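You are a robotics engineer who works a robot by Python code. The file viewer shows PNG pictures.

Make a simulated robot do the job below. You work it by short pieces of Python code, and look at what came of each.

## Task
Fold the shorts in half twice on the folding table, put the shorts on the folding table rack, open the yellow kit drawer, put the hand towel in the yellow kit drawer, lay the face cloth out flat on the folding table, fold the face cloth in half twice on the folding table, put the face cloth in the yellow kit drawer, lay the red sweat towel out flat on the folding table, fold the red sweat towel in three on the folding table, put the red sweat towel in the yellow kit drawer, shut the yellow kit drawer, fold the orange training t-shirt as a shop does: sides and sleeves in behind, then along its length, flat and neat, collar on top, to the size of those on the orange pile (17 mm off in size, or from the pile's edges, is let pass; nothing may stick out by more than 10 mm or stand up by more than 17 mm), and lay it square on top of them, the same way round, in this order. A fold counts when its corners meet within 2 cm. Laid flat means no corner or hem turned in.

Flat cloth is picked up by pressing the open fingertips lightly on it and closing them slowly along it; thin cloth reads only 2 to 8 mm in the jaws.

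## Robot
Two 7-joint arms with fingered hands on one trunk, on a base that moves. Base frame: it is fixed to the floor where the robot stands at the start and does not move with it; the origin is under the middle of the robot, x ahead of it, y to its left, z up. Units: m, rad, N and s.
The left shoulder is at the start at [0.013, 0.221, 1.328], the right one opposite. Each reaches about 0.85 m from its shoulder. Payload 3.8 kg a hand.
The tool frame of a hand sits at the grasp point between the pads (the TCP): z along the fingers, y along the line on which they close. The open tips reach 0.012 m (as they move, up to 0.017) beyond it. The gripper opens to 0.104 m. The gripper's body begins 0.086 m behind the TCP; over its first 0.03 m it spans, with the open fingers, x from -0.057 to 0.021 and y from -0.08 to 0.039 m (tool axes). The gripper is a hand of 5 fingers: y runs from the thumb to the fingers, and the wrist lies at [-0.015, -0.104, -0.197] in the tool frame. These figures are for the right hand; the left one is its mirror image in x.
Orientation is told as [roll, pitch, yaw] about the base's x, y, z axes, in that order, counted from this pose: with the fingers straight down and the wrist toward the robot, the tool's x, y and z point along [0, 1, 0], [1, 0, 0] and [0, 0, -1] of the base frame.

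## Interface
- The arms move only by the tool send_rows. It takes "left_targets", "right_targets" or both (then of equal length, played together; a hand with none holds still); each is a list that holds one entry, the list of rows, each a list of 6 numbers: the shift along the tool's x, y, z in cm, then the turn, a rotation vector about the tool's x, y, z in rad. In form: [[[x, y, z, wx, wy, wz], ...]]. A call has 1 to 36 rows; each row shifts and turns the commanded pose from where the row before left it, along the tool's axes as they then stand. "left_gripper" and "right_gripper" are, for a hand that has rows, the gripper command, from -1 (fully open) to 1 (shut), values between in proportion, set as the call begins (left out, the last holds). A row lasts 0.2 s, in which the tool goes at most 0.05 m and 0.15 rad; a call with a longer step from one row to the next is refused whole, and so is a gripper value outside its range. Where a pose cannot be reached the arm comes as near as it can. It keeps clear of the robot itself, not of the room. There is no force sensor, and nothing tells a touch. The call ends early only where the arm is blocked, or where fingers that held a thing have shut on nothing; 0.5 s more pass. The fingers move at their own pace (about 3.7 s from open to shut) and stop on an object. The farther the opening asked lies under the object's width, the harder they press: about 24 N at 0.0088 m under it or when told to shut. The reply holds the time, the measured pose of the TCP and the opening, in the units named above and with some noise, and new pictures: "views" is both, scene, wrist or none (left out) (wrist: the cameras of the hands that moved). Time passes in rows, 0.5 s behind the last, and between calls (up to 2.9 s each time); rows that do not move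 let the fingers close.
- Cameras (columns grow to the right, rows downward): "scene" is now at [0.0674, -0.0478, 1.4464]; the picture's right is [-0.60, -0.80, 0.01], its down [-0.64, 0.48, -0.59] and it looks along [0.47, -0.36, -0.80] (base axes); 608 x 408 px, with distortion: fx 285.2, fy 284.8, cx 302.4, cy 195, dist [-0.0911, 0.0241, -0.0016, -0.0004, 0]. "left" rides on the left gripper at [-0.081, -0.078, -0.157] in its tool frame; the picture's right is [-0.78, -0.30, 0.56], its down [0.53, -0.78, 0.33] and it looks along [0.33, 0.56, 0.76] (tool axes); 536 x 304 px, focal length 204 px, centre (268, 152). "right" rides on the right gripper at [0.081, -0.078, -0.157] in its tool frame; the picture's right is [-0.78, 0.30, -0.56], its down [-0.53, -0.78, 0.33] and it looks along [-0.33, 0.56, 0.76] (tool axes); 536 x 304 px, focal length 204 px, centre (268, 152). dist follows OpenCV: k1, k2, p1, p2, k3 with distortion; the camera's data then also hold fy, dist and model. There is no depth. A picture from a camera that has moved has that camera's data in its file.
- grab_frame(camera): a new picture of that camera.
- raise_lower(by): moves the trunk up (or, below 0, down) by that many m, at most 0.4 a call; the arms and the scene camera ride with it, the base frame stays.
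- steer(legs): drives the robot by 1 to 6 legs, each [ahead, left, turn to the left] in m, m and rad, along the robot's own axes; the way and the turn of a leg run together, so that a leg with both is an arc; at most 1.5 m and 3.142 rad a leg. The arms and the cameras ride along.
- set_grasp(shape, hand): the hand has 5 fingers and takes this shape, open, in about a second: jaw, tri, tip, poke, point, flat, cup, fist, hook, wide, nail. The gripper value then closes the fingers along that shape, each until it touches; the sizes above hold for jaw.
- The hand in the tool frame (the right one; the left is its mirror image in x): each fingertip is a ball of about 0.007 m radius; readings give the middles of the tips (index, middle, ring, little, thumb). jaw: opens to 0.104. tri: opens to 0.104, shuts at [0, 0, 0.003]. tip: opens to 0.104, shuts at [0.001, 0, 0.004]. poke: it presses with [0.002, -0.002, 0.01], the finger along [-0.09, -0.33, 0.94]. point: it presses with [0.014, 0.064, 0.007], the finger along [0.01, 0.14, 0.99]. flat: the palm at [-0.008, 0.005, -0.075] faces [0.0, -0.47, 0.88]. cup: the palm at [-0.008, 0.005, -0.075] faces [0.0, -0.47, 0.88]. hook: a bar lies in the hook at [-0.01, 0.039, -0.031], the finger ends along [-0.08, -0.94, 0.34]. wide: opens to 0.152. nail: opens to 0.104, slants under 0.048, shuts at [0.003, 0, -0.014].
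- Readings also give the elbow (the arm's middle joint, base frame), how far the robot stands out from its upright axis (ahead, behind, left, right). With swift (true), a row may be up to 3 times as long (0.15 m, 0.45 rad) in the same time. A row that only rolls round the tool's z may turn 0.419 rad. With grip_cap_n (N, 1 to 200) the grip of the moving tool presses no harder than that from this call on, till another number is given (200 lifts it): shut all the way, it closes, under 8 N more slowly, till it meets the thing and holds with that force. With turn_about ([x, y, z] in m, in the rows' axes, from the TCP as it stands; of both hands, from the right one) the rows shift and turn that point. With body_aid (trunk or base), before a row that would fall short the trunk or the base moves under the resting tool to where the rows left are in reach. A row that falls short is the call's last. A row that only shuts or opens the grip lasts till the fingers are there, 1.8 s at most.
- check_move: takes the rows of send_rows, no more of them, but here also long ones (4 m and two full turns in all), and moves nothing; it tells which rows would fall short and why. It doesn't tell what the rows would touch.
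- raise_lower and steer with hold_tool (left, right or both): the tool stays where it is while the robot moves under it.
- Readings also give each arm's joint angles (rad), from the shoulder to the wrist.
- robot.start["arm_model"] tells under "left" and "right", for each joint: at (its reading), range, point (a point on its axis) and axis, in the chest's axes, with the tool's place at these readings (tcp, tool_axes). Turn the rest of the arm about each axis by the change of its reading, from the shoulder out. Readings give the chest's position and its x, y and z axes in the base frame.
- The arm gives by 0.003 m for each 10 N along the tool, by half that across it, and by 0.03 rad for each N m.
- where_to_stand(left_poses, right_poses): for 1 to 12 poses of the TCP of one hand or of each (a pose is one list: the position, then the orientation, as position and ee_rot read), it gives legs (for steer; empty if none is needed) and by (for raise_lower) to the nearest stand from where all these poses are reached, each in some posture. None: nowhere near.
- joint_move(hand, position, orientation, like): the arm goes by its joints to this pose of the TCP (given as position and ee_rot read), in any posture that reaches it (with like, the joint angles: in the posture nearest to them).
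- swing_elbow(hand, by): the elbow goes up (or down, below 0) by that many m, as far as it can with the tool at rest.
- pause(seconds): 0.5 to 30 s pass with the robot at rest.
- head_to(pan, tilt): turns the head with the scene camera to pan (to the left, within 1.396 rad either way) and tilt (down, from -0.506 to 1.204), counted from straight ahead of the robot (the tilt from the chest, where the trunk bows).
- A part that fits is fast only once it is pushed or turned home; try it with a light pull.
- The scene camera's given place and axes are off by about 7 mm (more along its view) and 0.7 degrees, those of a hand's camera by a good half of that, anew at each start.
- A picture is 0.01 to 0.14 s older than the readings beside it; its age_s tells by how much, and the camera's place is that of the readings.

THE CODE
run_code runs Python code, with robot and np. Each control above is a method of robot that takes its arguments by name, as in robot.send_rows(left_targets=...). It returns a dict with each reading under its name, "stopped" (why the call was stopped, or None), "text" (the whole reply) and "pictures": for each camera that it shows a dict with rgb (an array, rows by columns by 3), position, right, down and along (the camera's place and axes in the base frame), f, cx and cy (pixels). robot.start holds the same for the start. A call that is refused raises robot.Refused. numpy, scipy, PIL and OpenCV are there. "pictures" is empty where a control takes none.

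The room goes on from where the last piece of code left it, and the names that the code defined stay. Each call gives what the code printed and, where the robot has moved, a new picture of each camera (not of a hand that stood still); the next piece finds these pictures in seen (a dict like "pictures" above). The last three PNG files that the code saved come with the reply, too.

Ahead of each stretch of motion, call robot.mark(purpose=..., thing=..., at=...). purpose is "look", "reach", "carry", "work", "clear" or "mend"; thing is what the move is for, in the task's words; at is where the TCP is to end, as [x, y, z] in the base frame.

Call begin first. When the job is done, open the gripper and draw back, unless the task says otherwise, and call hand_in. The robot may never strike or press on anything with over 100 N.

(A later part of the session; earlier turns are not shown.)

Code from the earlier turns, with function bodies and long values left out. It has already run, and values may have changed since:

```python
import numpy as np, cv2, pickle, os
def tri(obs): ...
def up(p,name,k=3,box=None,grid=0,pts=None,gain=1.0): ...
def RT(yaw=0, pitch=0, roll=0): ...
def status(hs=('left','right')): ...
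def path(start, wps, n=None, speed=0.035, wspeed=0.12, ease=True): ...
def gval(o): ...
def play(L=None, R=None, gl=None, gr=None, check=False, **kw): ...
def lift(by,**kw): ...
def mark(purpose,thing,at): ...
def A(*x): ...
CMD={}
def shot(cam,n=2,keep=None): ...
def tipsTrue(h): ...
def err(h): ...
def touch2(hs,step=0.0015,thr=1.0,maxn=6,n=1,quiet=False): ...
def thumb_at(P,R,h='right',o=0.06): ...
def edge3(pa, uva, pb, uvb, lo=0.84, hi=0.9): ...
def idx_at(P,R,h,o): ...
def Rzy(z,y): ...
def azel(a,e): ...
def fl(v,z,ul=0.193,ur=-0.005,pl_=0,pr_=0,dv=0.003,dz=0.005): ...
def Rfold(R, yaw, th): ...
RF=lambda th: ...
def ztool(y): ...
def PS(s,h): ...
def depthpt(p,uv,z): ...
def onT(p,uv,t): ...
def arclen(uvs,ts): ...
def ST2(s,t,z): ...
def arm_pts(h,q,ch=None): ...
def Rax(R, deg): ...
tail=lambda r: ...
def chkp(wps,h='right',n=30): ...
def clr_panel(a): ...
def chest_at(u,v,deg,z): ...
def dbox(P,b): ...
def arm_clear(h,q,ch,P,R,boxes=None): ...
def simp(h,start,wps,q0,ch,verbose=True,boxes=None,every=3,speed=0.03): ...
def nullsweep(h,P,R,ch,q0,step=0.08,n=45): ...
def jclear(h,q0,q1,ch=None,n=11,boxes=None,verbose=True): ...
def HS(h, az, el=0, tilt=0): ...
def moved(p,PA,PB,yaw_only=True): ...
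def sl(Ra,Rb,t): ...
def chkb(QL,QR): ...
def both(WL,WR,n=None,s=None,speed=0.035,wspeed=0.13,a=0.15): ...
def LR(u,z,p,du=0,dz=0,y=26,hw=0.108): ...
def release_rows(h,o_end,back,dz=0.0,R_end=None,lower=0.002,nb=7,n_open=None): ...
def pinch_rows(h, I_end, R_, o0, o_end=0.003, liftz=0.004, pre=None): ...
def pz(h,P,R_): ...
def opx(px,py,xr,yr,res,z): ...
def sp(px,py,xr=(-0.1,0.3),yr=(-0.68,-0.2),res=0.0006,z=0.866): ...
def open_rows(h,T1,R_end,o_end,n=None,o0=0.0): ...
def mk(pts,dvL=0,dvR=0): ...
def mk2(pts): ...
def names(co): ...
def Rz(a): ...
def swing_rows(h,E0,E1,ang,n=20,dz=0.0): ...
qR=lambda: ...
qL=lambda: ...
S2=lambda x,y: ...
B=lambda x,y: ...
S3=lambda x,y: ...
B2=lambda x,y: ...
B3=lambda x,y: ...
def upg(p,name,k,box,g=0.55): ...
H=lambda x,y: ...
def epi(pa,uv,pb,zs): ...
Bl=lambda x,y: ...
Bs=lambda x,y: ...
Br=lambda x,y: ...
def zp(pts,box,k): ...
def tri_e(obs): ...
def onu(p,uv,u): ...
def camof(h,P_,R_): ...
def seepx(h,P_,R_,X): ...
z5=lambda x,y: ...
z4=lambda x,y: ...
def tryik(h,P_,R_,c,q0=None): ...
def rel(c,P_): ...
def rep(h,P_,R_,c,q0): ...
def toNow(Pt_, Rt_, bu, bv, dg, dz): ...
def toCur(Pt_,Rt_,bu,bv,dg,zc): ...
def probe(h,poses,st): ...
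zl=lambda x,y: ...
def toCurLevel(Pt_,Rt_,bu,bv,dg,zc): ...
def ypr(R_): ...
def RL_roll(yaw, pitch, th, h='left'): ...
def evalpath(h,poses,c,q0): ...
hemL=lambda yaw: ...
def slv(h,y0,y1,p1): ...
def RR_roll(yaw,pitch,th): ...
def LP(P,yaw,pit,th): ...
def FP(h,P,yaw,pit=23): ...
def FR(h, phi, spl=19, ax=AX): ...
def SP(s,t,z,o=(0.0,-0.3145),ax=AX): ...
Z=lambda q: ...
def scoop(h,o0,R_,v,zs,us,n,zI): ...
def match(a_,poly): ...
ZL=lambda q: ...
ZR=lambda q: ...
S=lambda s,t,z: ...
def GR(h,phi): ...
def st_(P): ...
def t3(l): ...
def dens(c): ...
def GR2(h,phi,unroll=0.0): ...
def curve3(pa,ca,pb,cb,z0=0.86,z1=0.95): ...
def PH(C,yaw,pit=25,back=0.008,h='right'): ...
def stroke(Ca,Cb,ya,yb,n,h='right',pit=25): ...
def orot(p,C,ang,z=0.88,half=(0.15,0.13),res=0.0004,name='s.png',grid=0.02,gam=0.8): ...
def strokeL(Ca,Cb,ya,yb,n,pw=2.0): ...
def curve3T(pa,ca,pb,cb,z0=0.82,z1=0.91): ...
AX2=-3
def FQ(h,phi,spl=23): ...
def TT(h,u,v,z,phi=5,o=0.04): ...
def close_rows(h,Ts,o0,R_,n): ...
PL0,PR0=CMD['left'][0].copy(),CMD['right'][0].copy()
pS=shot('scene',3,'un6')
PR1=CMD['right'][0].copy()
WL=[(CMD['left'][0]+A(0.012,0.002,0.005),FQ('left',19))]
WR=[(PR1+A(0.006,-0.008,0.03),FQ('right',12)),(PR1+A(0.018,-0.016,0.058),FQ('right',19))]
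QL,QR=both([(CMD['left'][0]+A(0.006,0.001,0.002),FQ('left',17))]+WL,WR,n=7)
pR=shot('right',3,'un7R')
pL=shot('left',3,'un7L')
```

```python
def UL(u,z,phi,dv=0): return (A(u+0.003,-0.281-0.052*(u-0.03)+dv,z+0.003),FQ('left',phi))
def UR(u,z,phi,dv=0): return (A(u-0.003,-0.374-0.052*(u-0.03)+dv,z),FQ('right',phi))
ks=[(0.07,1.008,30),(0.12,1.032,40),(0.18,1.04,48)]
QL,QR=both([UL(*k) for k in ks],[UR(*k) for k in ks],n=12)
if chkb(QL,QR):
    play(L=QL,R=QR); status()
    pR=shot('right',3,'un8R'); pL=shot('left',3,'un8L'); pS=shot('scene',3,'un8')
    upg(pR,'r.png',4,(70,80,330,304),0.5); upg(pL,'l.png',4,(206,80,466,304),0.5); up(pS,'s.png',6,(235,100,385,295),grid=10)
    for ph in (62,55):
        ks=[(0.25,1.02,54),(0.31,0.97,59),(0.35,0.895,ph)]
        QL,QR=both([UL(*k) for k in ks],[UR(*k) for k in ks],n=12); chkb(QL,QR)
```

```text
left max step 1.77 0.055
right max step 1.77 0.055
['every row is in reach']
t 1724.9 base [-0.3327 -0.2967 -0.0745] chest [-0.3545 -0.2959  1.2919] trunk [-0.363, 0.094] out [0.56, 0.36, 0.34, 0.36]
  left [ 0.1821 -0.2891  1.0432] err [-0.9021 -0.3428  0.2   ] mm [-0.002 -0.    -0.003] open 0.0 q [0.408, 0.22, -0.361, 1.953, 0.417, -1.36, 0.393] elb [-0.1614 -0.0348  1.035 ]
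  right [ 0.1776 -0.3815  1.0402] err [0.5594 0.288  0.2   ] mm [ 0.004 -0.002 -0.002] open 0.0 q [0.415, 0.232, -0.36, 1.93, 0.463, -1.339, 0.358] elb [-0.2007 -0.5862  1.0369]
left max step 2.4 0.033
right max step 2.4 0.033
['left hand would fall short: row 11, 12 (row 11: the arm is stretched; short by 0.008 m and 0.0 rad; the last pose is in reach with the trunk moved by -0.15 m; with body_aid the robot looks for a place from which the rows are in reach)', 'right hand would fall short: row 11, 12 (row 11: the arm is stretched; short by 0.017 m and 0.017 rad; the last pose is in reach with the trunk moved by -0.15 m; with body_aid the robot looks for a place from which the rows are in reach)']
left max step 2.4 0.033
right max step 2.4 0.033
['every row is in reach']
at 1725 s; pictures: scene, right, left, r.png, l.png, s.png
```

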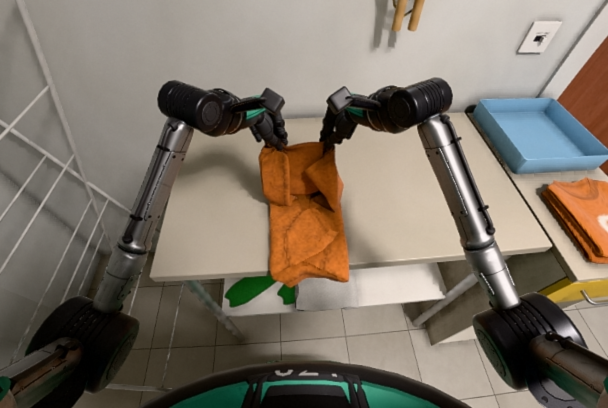

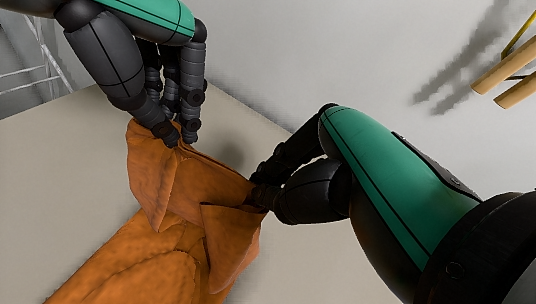

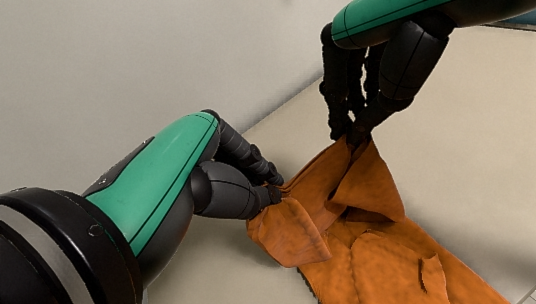

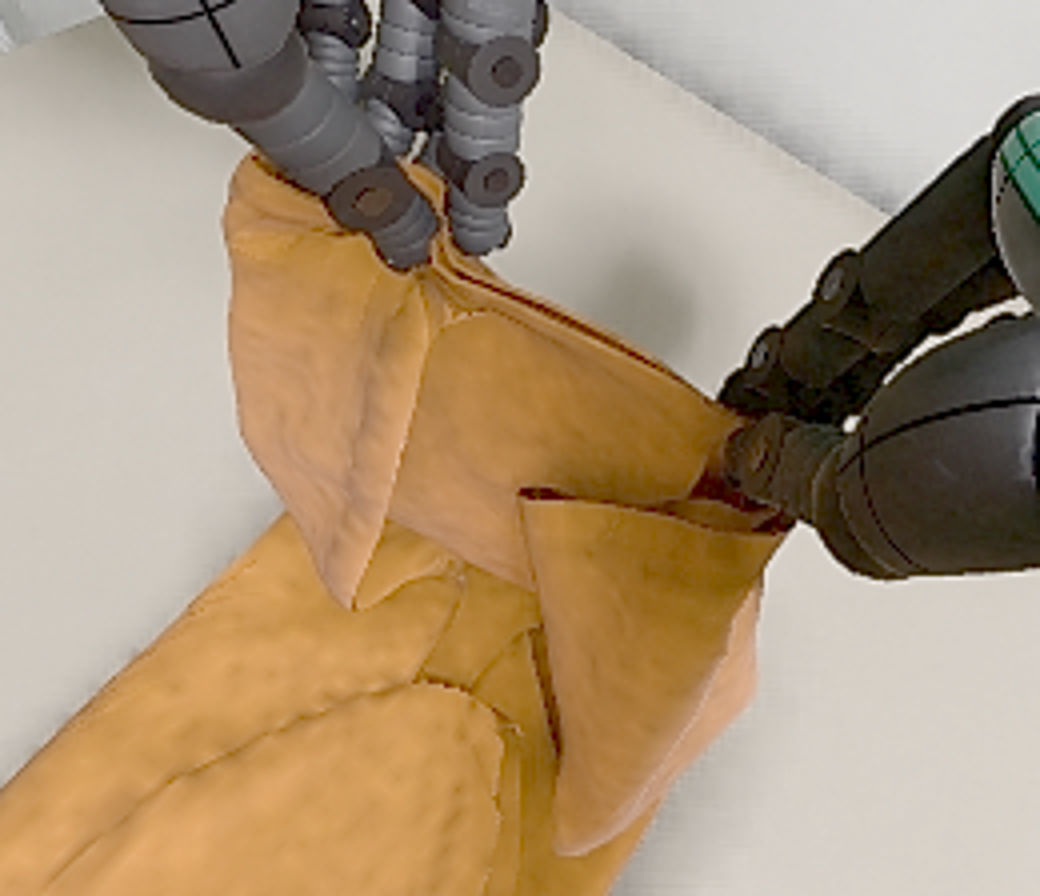

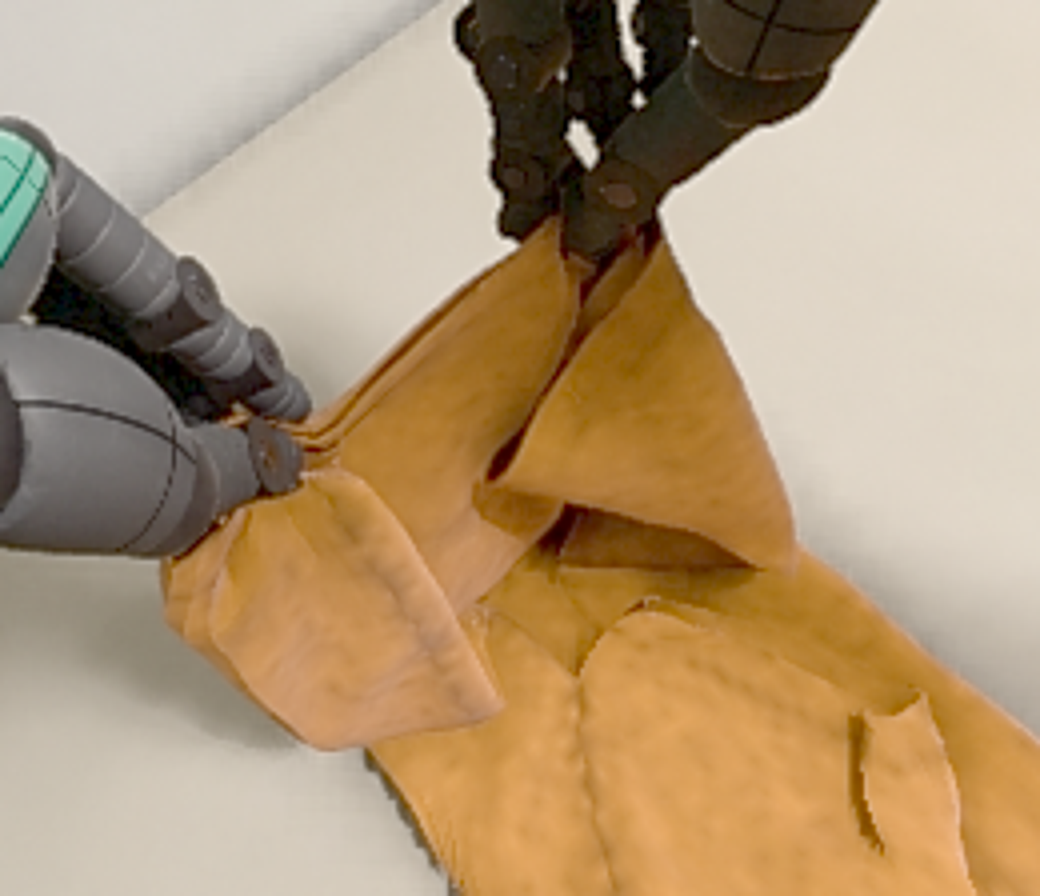

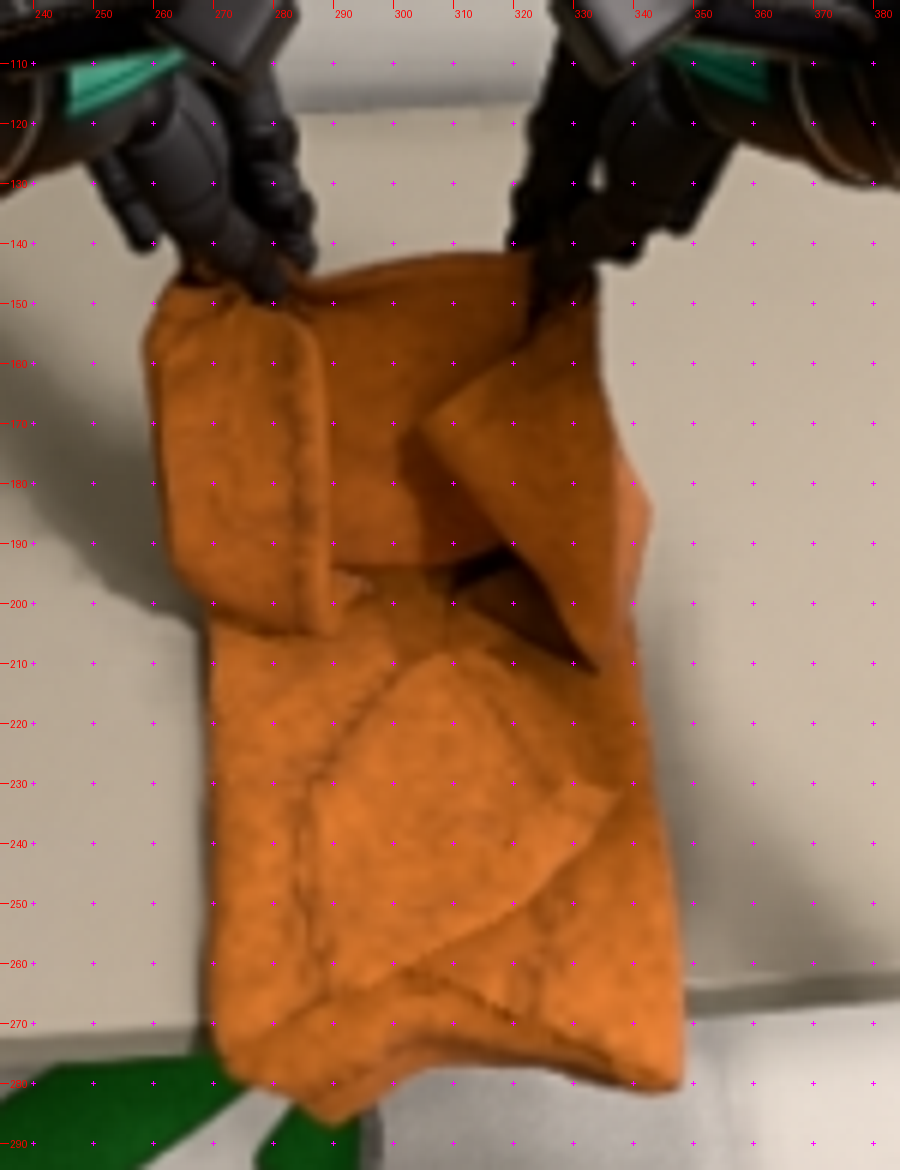

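```python
lift(-0.08,hold_tool='both'); status()
ks=[(0.215,1.055,50),(0.27,1.03,54),(0.315,0.985,58)]
QL,QR=both([UL(*k) for k in ks],[UR(*k) for k in ks],n=12)
if chkb(QL+[UL(0.365,0.895,60)],QR+[UR(0.365,0.895,60)]) or chkb(QL,QR):
    play(L=QL,R=QR); status()
    pR=shot('right',3,'un9R'); pL=shot('left',3,'un9L'); pS=shot('scene',3,'un9')
    upg(pR,'r.png',4,(70,80,330,304),0.5); upg(pL,'l.png',4,(206,80,466,304),0.5); up(pS,'s.png',5,(225,80,395,290),grid=10)
```

```text
t 1727.3 base [-0.3327 -0.2967 -0.0745] chest [-0.3387 -0.2975  1.2124] trunk [-0.283, 0.174] out [0.56, 0.36, 0.33, 0.36]
  left [ 0.1814 -0.2897  1.0437] err [0. 0. 0.] mm [0. 0. 0.] open 0.0 q [0.604, 0.187, -0.333, 2.054, 0.45, -1.597, 0.454] elb [-0.1109 -0.0475  0.9741]
  right [ 0.1776 -0.3815  1.0418] err [0. 0. 0.] mm [0. 0. 0.] open 0.0 q [0.613, 0.204, -0.33, 2.033, 0.497, -1.574, 0.428] elb [-0.1493 -0.5831  0.9762]
left max step 10.3 0.035
right max step 10.3 0.035
['every row is in reach']
t 1730.7 base [-0.3327 -0.2967 -0.0745] chest [-0.3381 -0.2975  1.2115] trunk [-0.283, 0.174] out [0.7, 0.36, 0.35, 0.36]
  left [ 0.319  -0.2955  0.9866] err [ 1.0104  0.3549 -1.4   ] mm [ 0.002 -0.002 -0.002] open 0.0 q [1.014, 0.225, -0.541, 1.251, 0.724, -1.293, 0.379] elb [-0.0328 -0.0481  1.0581]
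  right [ 0.3119 -0.3891  0.9823] err [-0.0832 -0.2994 -2.7   ] mm [-0.006  0.008 -0.001] open 0.0 q [1.035, 0.215, -0.56, 1.208, 0.759, -1.285, 0.337] elb [-0.0686 -0.5856  1.0619]
at 1731 s; pictures: scene, right, left, r.png, l.png, s.png
```

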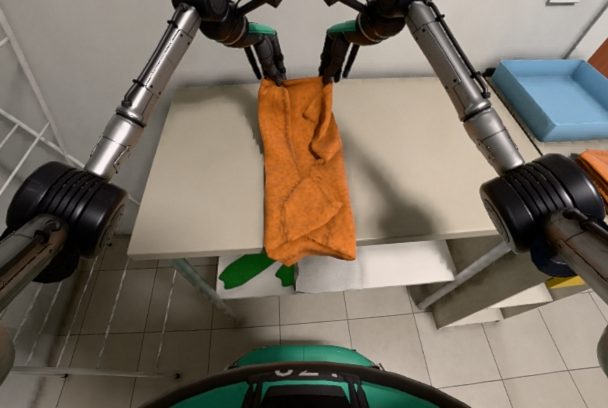

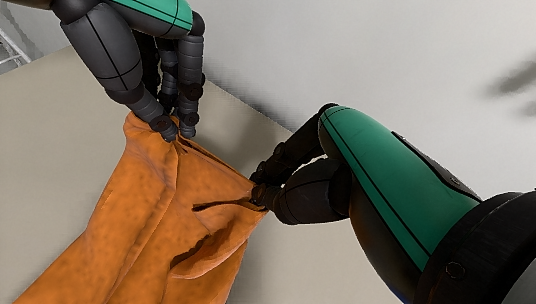

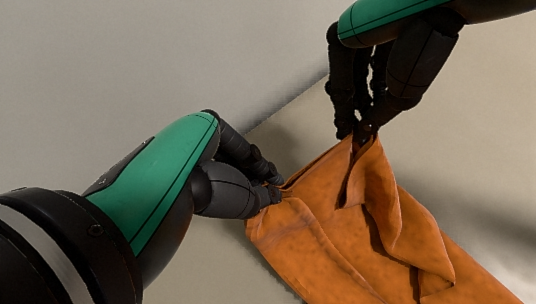

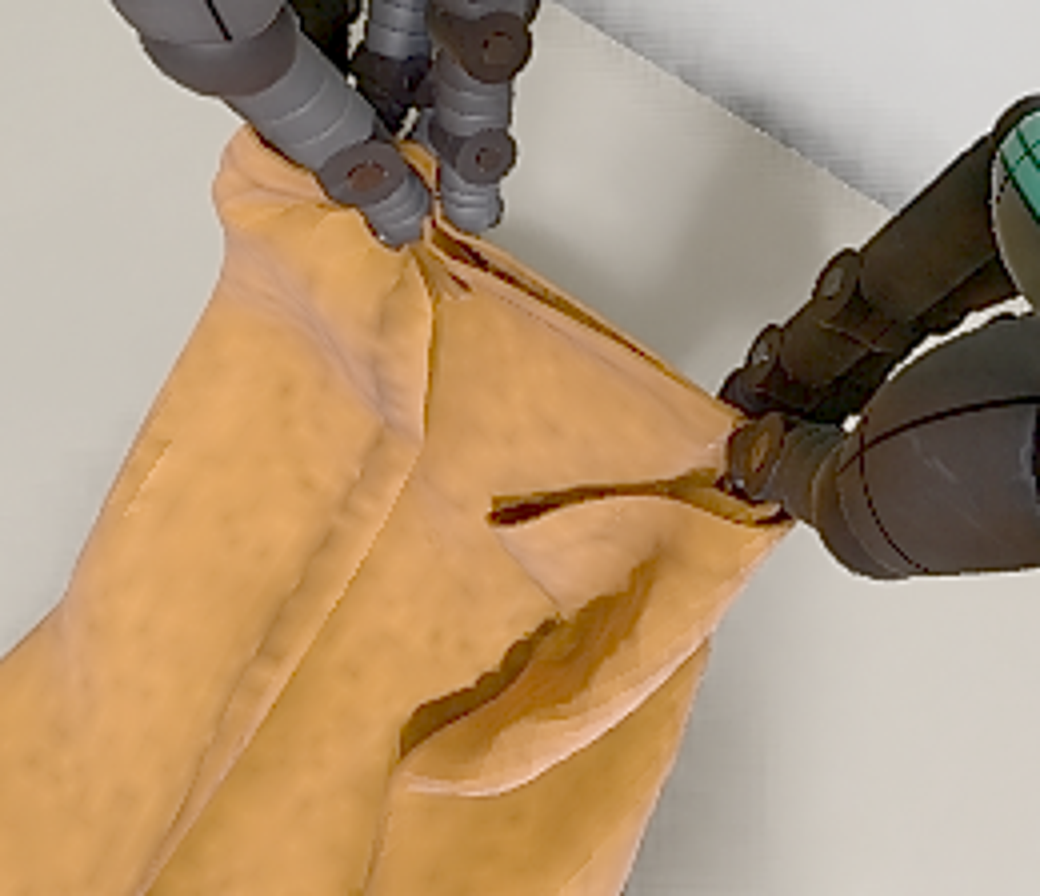

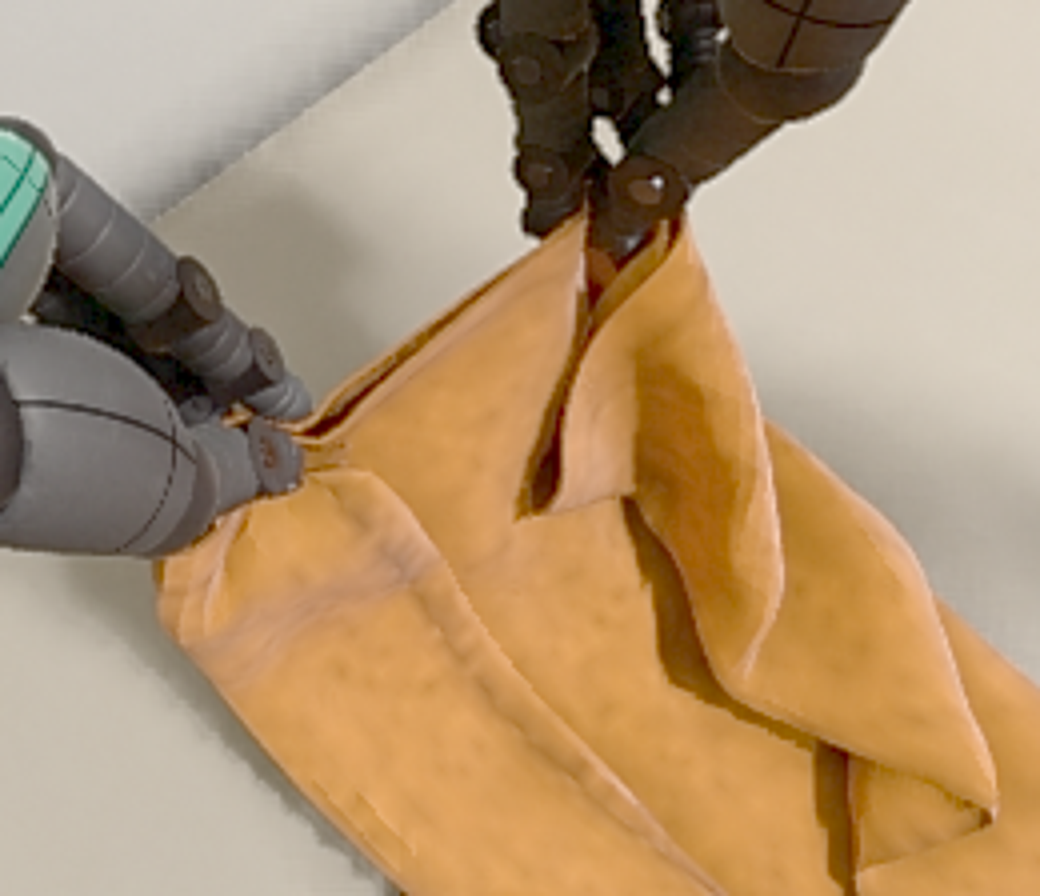

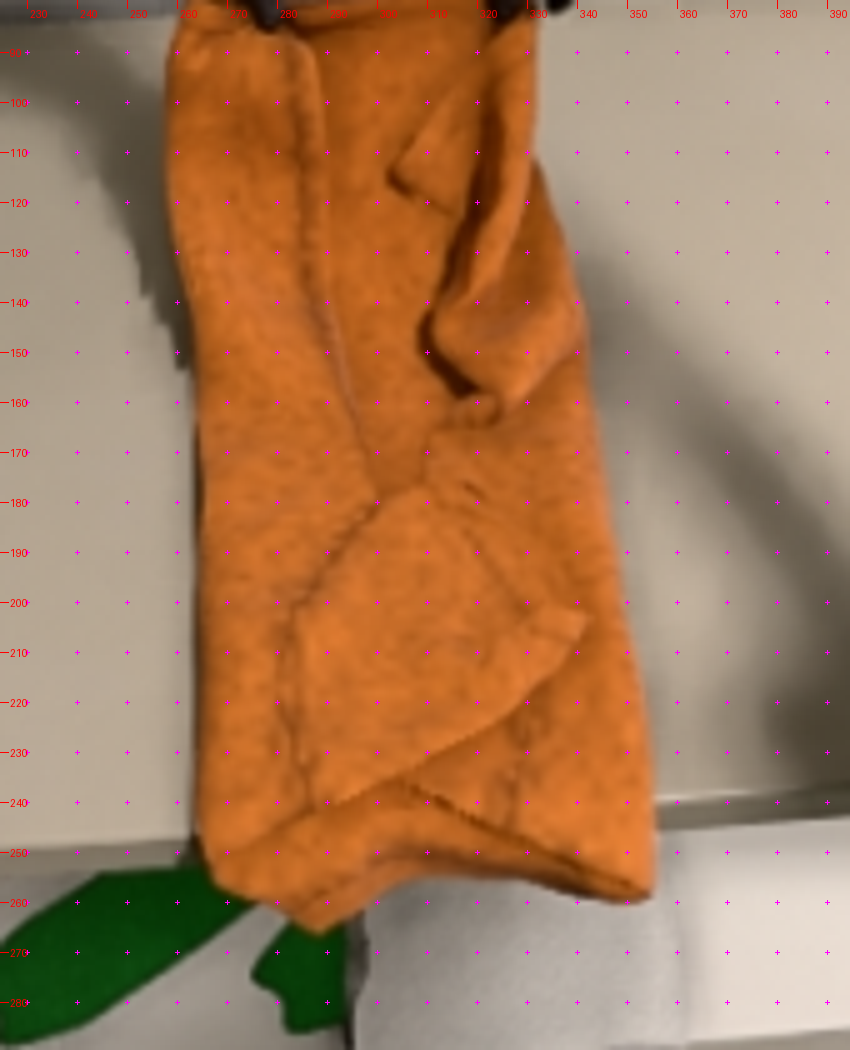

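```python
ks=[(0.342,0.935,59),(0.358,0.884,60)]
QL,QR=both([UL(*k) for k in ks],[UR(*k) for k in ks],n=8); play(L=QL,R=QR)
ax2=A(np.cos(np.radians(AX2)),np.sin(np.radians(AX2)),0)
QL=open_rows('left',ax2*0.002+A(0,0,0.001),FQ('left',46),0.05); QR=open_rows('right',ax2*0.002+A(0,0,0.001),FQ('right',46),0.05)
if chkb(QL,QR):
    play(L=QL,R=QR,gl=gval(0.05),gr=gval(0.05))
    WL=[(CMD['left'][0]+A(0,0.004,0.025),FQ('left',44)),(CMD['left'][0]+A(-0.01,0.035,0.065),FQ('left',40))]
    WR=[(CMD['right'][0]+A(0,-0.004,0.025),FQ('right',44)),(CMD['right'][0]+A(-0.01,-0.035,0.065),FQ('right',40))]
    QL,QR=both(WL,WR,n=6); play(L=QL,R=QR); status()
    pR=shot('right',3,'f0R'); pL=shot('left',3,'f0L'); pS=shot('scene',3,'f0')
    upg(pR,'r.png',4,(40,100,300,304),0.6); upg(pL,'l.png',4,(236,100,496,304),0.6); orot(pS,(0.18,-0.345),-3,z=0.868,half=(0.24,0.14),res=0.0005,name='s.png')
```

```text
left max step 0.34 0.024
right max step 0.31 0.024
['every row is in reach']
t 1737.0 base [-0.3327 -0.2967 -0.0745] chest [-0.3379 -0.2973  1.2115] trunk [-0.283, 0.174] out [0.77, 0.36, 0.35, 0.36]
  left [ 0.3787 -0.2683  0.9548] err [ 0.6787  1.4322 -1.864 ] mm [ 0.003  0.003 -0.   ] open 0.05 q [0.92, 0.246, -0.506, 1.178, 0.667, -0.895, 0.175] elb [-0.0484 -0.039   1.0361]
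  right [ 0.3696 -0.4227  0.9501] err [-1.3508 -0.6991 -3.6018] mm [-0.007  0.01   0.002] open 0.0496 q [0.948, 0.229, -0.52, 1.119, 0.721, -0.883, 0.106] elb [-0.0835 -0.5901  1.0417]
at 1737 s; pictures: scene, right, left, r.png, l.png, s.png
```

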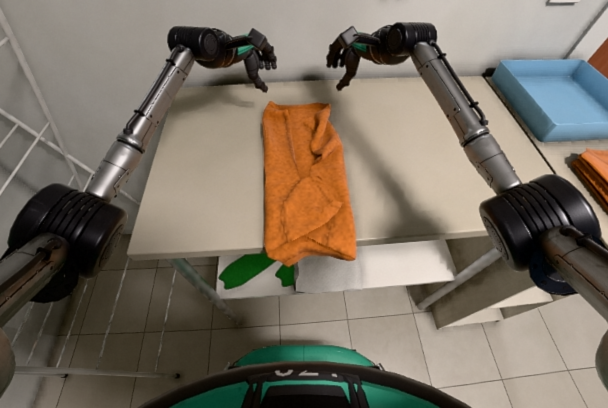

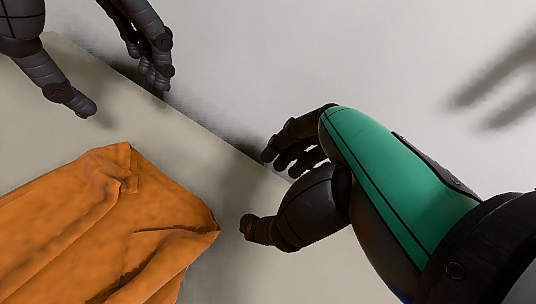

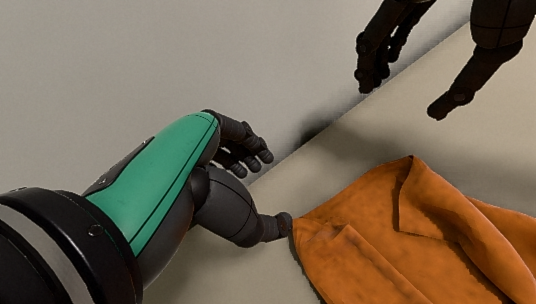

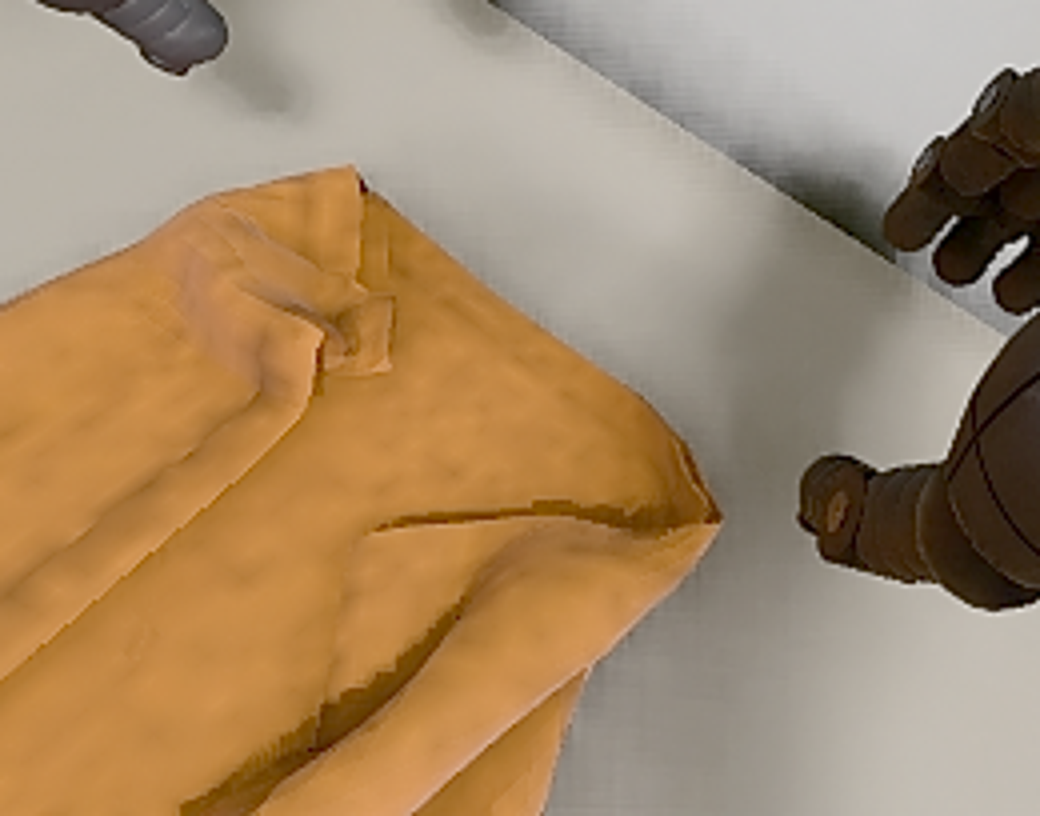

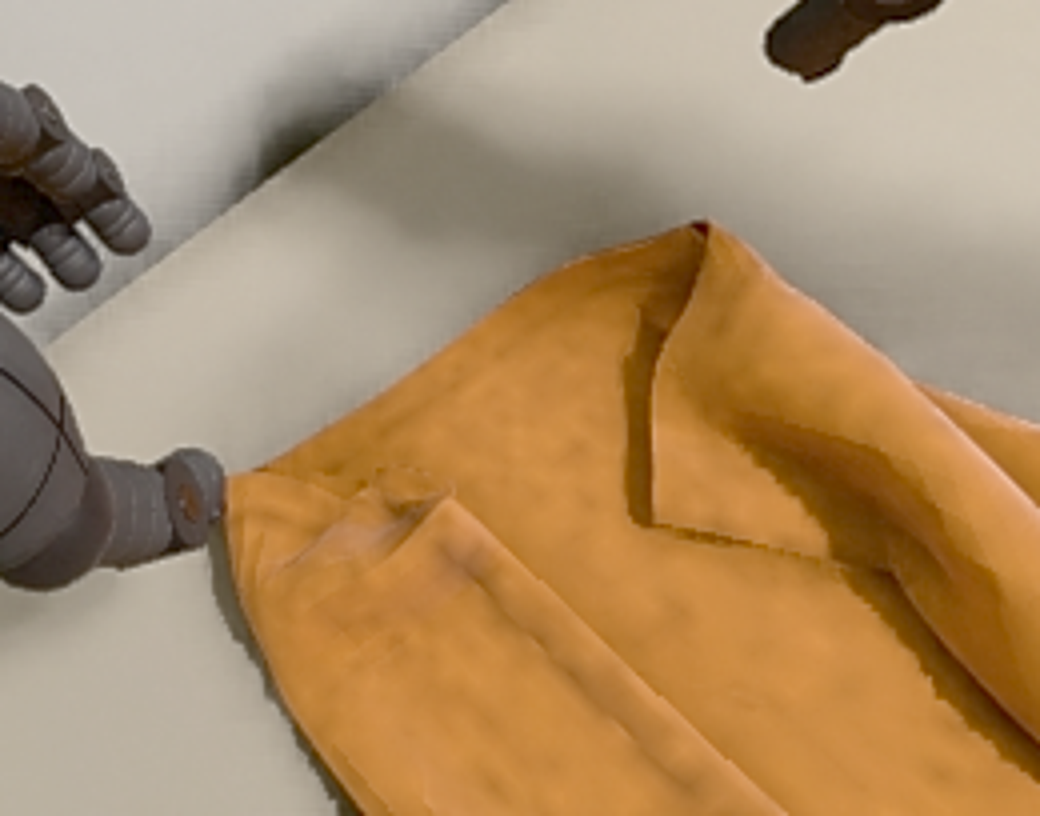

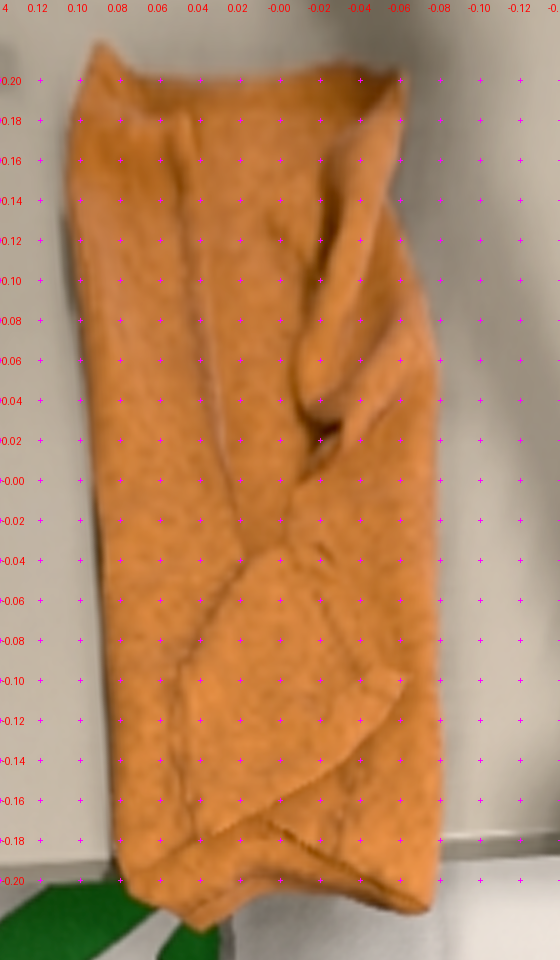

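```python
O3=A(0.18,-0.345); a3=np.radians(-1.0)
def S3(s,t,z): return A(0.18+s*np.cos(a3)-t*np.sin(a3),-0.3385+s*np.sin(a3)+t*np.cos(a3),z)
def s3(P):
    d=np.array(P[:2])-A(0.18,-0.3385,0)[:2]; return np.round([d[0]*np.cos(a3)+d[1]*np.sin(a3),-d[0]*np.sin(a3)+d[1]*np.cos(a3),P[2]],4)
for nm,l in [('Rflap corner',[(pL,(399.5,230.5)),(pR,(131,233))]),
             ('R hem corner',[(pL,(413,155.5)),(pR,(220,230))]),
             ('Rflap knee',[(pL,(459,243)),(pR,(120,284))]),
             ('L hem corner',[(pL,(293,219.5)),(pR,(128,142))]),
             ('L ridge top',[(pL,(347.5,224.5)),(pR,(120,183))]),
             ('L flap corner',[(pL,(343,218)),(pR,(137,192.5))]),
             ('L flap c2',[(pL,(332,216.5)),(pR,(138.5,174.5))]),
             ]:
    r=tri(l); print(nm,s3(r[0]),np.round(r[1],1).tolist())
upg(pR,'r.png',10,(70,130,170,215),0.7); upg(pL,'l.png',10,(285,195,385,275),0.7)
orot(pS,(0.18,-0.3385),-1,z=0.866,half=(0.24,0.14),res=0.0005,name='s.png')
```

```text
Rflap corner [ 0.1313 -0.0035  0.8668] [[-1.4, -1.4], [-1.5, 1.6]]
R hem corner [ 0.1709 -0.0711  0.8886] [[-0.8, -0.7], [-0.6, 0.9]]
Rflap knee [ 0.0974 -0.0286  0.8687] [[-2.7, -2.2], [-2.5, 2.8]]
L hem corner [0.2017 0.0753 0.8794] [[-0.2, -0.4], [-0.3, 0.3]]
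L ridge top [0.1554 0.0338 0.8879] [[-0.1, -0.2], [-0.2, 0.2]]
L flap corner [0.1718 0.0276 0.8616] [[2.0, 2.2], [2.0, -2.3]]
L flap c2 [0.1796 0.0375 0.8727] [[-0.4, -0.6], [-0.5, 0.5]]
at 1737 s; pictures: r.png, l.png, s.png
```

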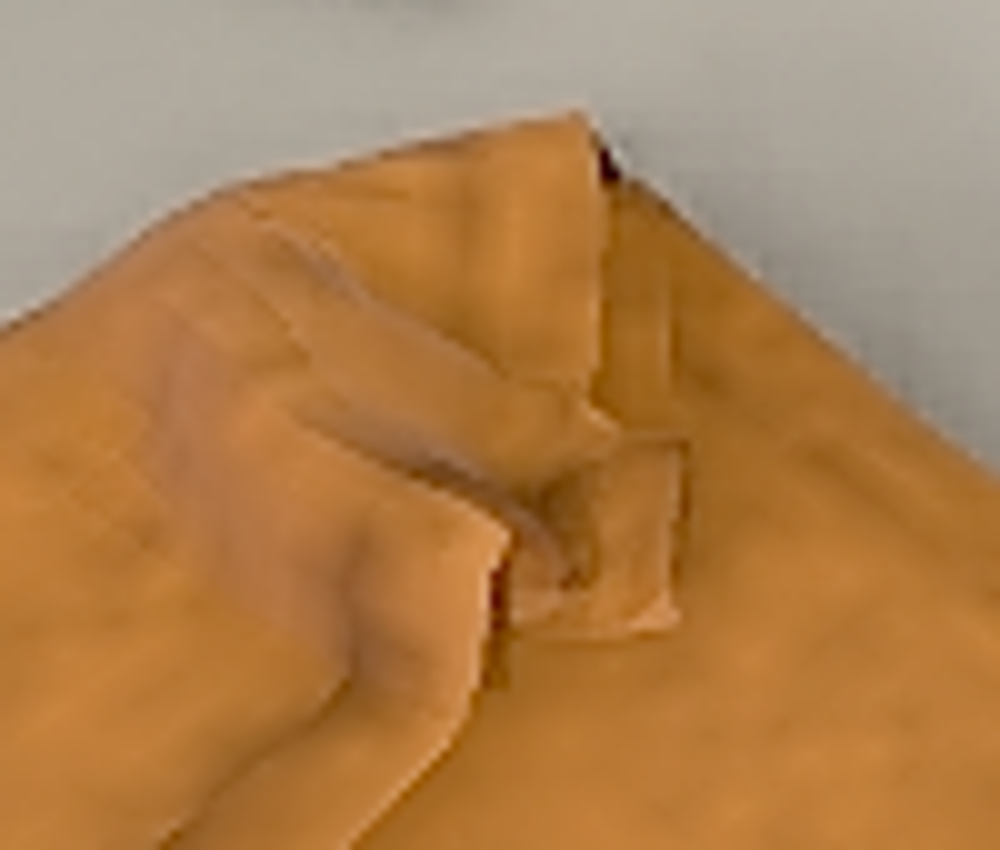

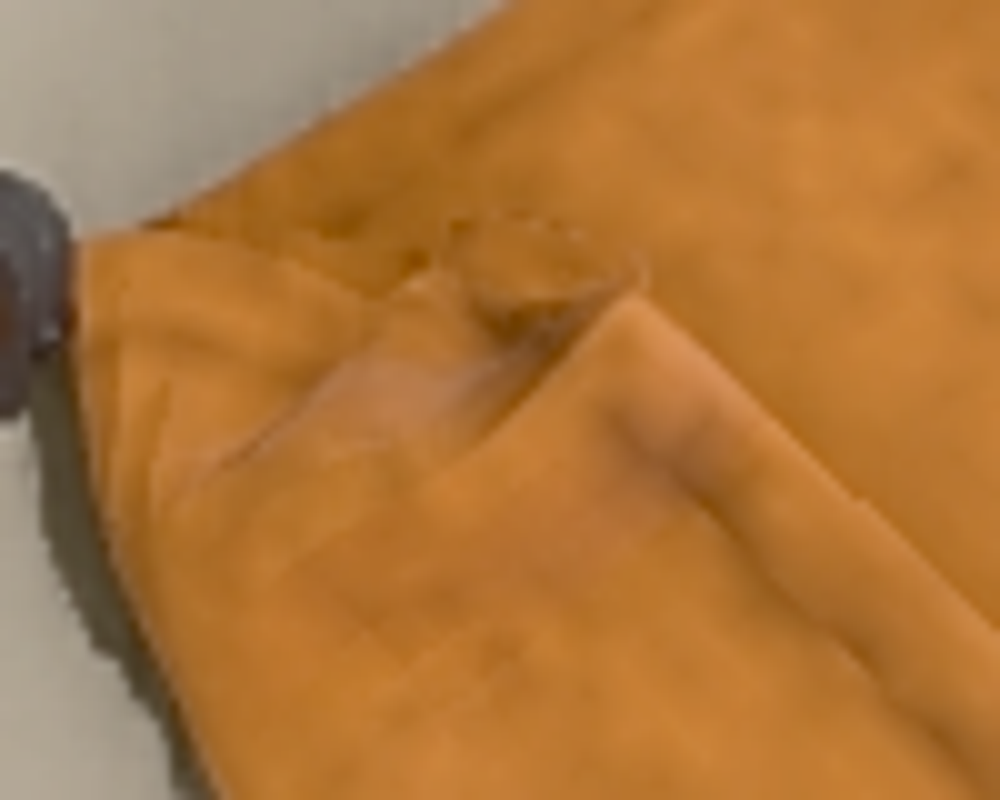

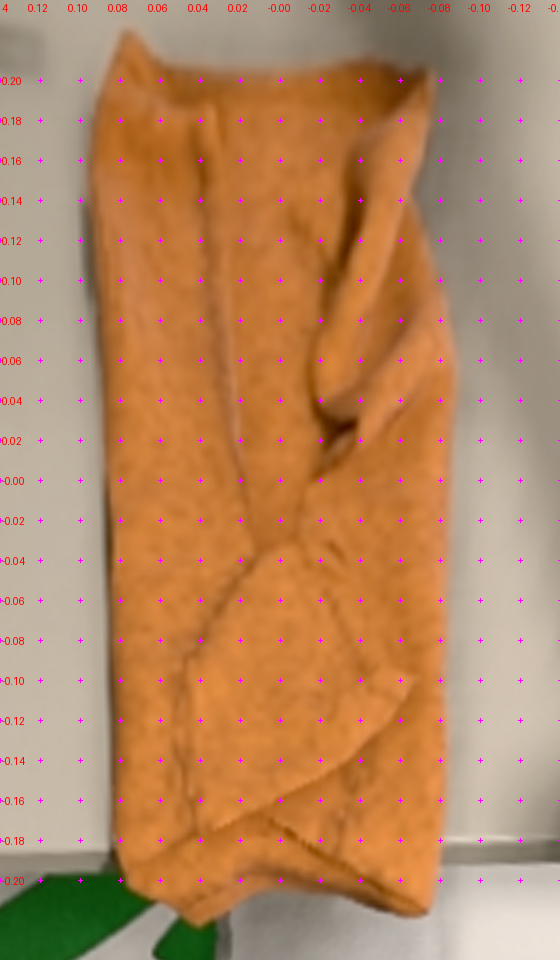

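```python
RLp=RT(-55,-4); RRs=RT(27,12)
PinL=idx_at(S3(0.008,0.004,0.8705),RLp,'left',0.05)
TR0=S3(0.122,-0.015,0.873)
WL=[idx_at(S3(0.10,0.05,0.95),RT(-42,4),'left',0.05),(PinL[0]+A(0,0.003,0.03),RLp),(PinL[0]+A(0,0,0.004),RLp)]
WR=[thumb_at(S3(0.14,-0.05,0.935),RT(24,14),'right',0.06),thumb_at(TR0+A(0.002,0,0.028),RRs,'right',0.06),thumb_at(TR0+A(0,0,0.006),RRs,'right',0.06)]
QL,QR=both(WL,WR,n=14)
chkp([WR[-1],thumb_at(S3(0.19,-0.015,0.872),RRs,'right',0.06)])
if chkb(QL,QR):
    mark('mend','orange training t-shirt',TR0)
    play(L=QL,R=QR,gr=gval(0.06)); print(err('left'),err('right'))
    print(np.array([s3(t) for t in tipsTrue('left')]),np.array([s3(t) for t in tipsTrue('right')]))
    pR=shot('right',3,'f1R'); pL=shot('left',3,'f1L'); pS=shot('scene',3,'f1')
    upg(pR,'r.png',4,(100,120,340,304),0.6); upg(pL,'l.png',4,(200,20,470,240),0.6); up(pS,'s.png',6,(245,70,385,220),grid=10)
```

```text
6 every row is in reach
left max step 2.81 0.085
right max step 1.41 0.05
['every row is in reach']
[ 0.2  0.9 -1.7] [-1.4 -1.3 -3.5]
[[ 0.0092  0.0031  0.8732]
 [ 0.0222  0.0139  0.8727]
 [ 0.0364  0.0225  0.8769]
 [ 0.0501  0.029   0.8885]
 [-0.0246  0.06    0.8786]] [[ 0.1832  0.0237  0.8886]
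 [ 0.192   0.009   0.8891]
 [ 0.1996 -0.0069  0.8933]
 [ 0.2049 -0.0203  0.9049]
 [ 0.1208 -0.0163  0.8743]]
at 1741 s; pictures: scene, right, left, r.png, l.png, s.png
```

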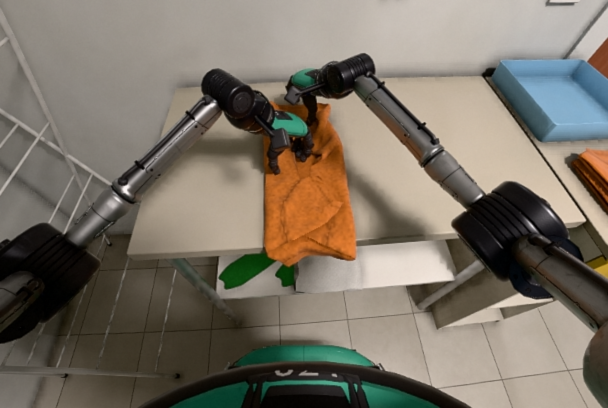

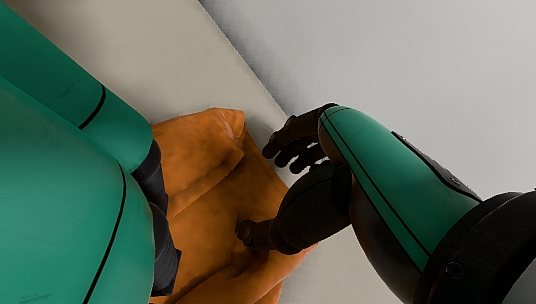

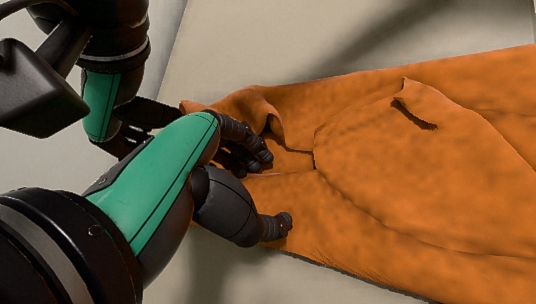

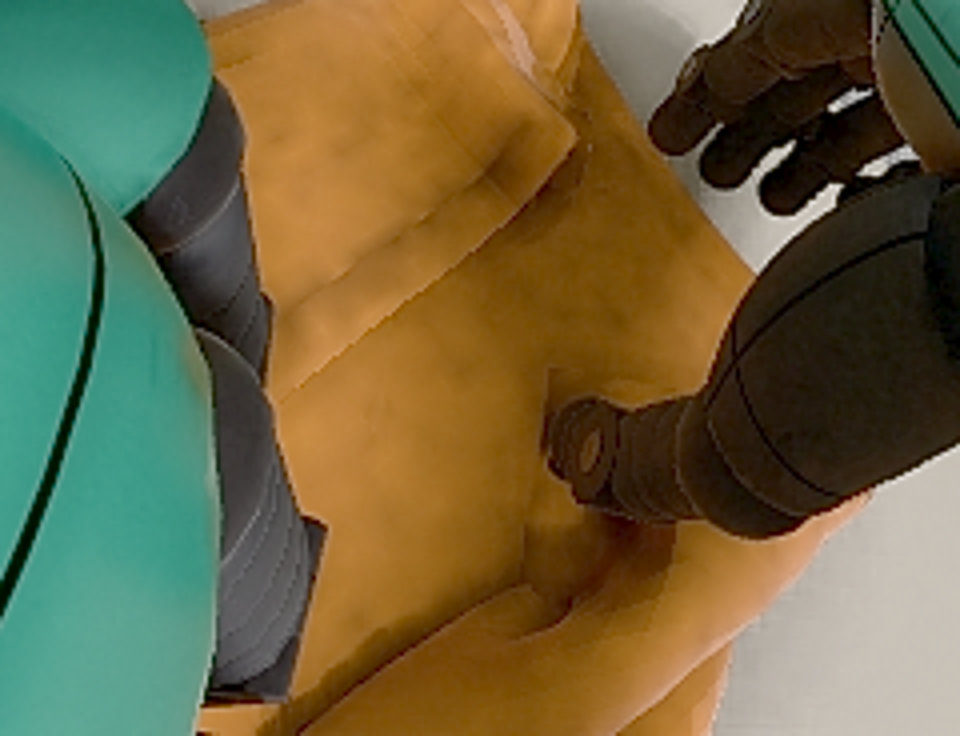

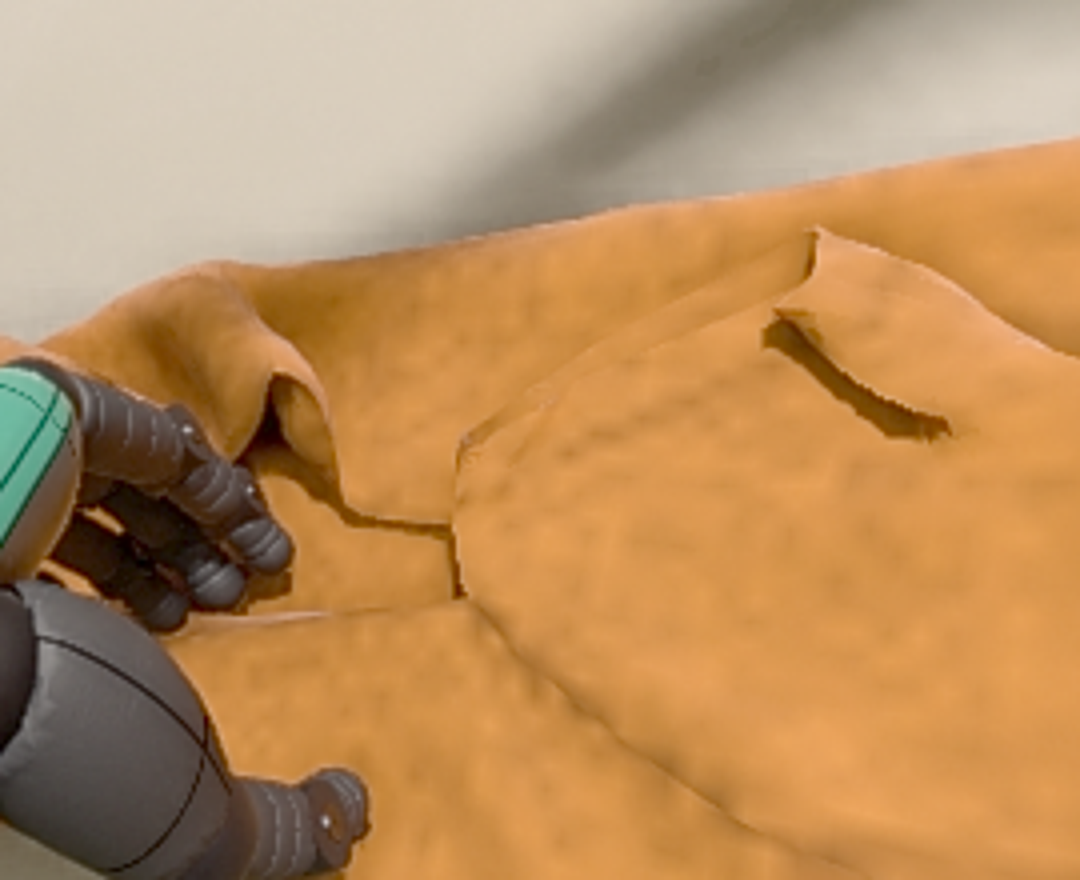

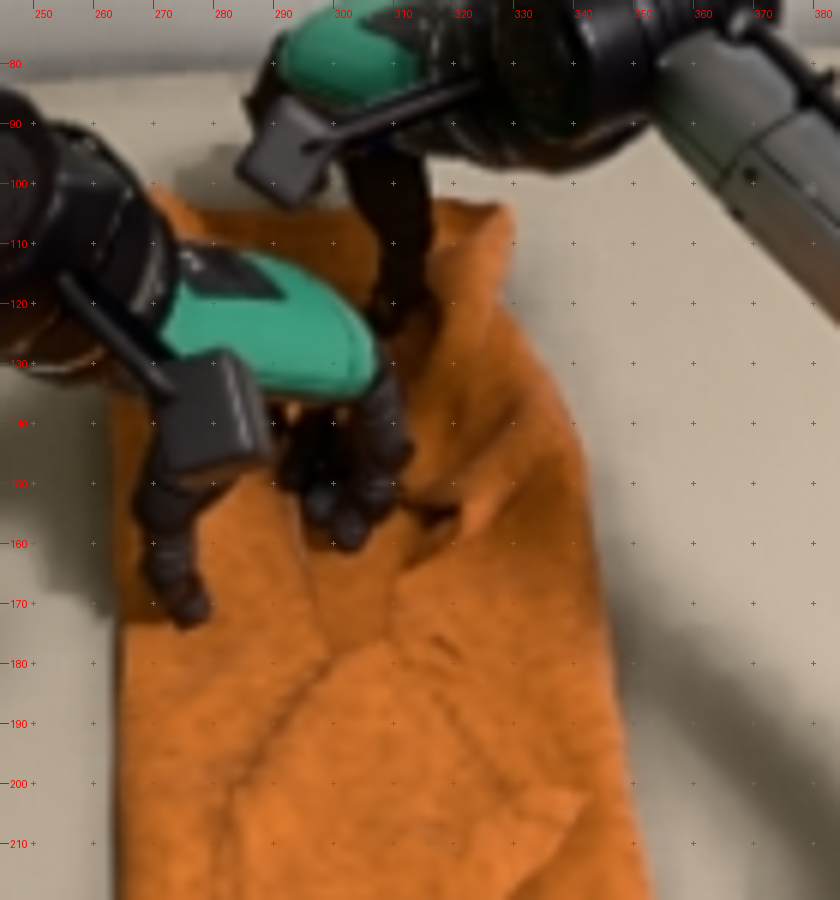

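```python
play(L=[(CMD['left'][0]-A(0,0,0.003),RLp)]*2,R=[(CMD['right'][0]-A(0,0,0.002),RRs)]*2); print(err('left'),err('right'))
touch2(['left'],0.0015,1.0,4)
print(s3(tipsTrue('right')[4]),err('right'))
d3=S3(1,0,0)-S3(0,0,0); t3=S3(0,1,0)-S3(0,0,0)
play(R=path(CMD['right'],[(CMD['right'][0]+d3*0.03+A(0,0,-0.0005),RRs)],n=6)); print(s3(tipsTrue('right')[4]),err('right'))
pR=shot('right',3,'f2R'); pL=shot('left',3,'f2L'); pS=shot('scene',3,'f2')
upg(pR,'r.png',4,(100,120,340,304),0.6); upg(pL,'l.png',4,(150,20,420,240),0.6); up(pS,'s.png',6,(245,70,385,220),grid=10)
```

```text
[ 0.4  1.  -0.9] [-0.9 -1.5 -2.7]
[('l', np.float64(0.878), np.float64(-0.7))]
[('l', np.float64(0.8765), np.float64(0.1))]
[('l', np.float64(0.875), np.float64(1.9))]
[ 0.1207 -0.0164  0.8732] [-1.5 -1.4 -2.5]
[ 0.1503 -0.0166  0.8727] [-2.1 -1.3 -3. ]
at 1745 s; pictures: scene, right, left, r.png, l.png, s.png
```

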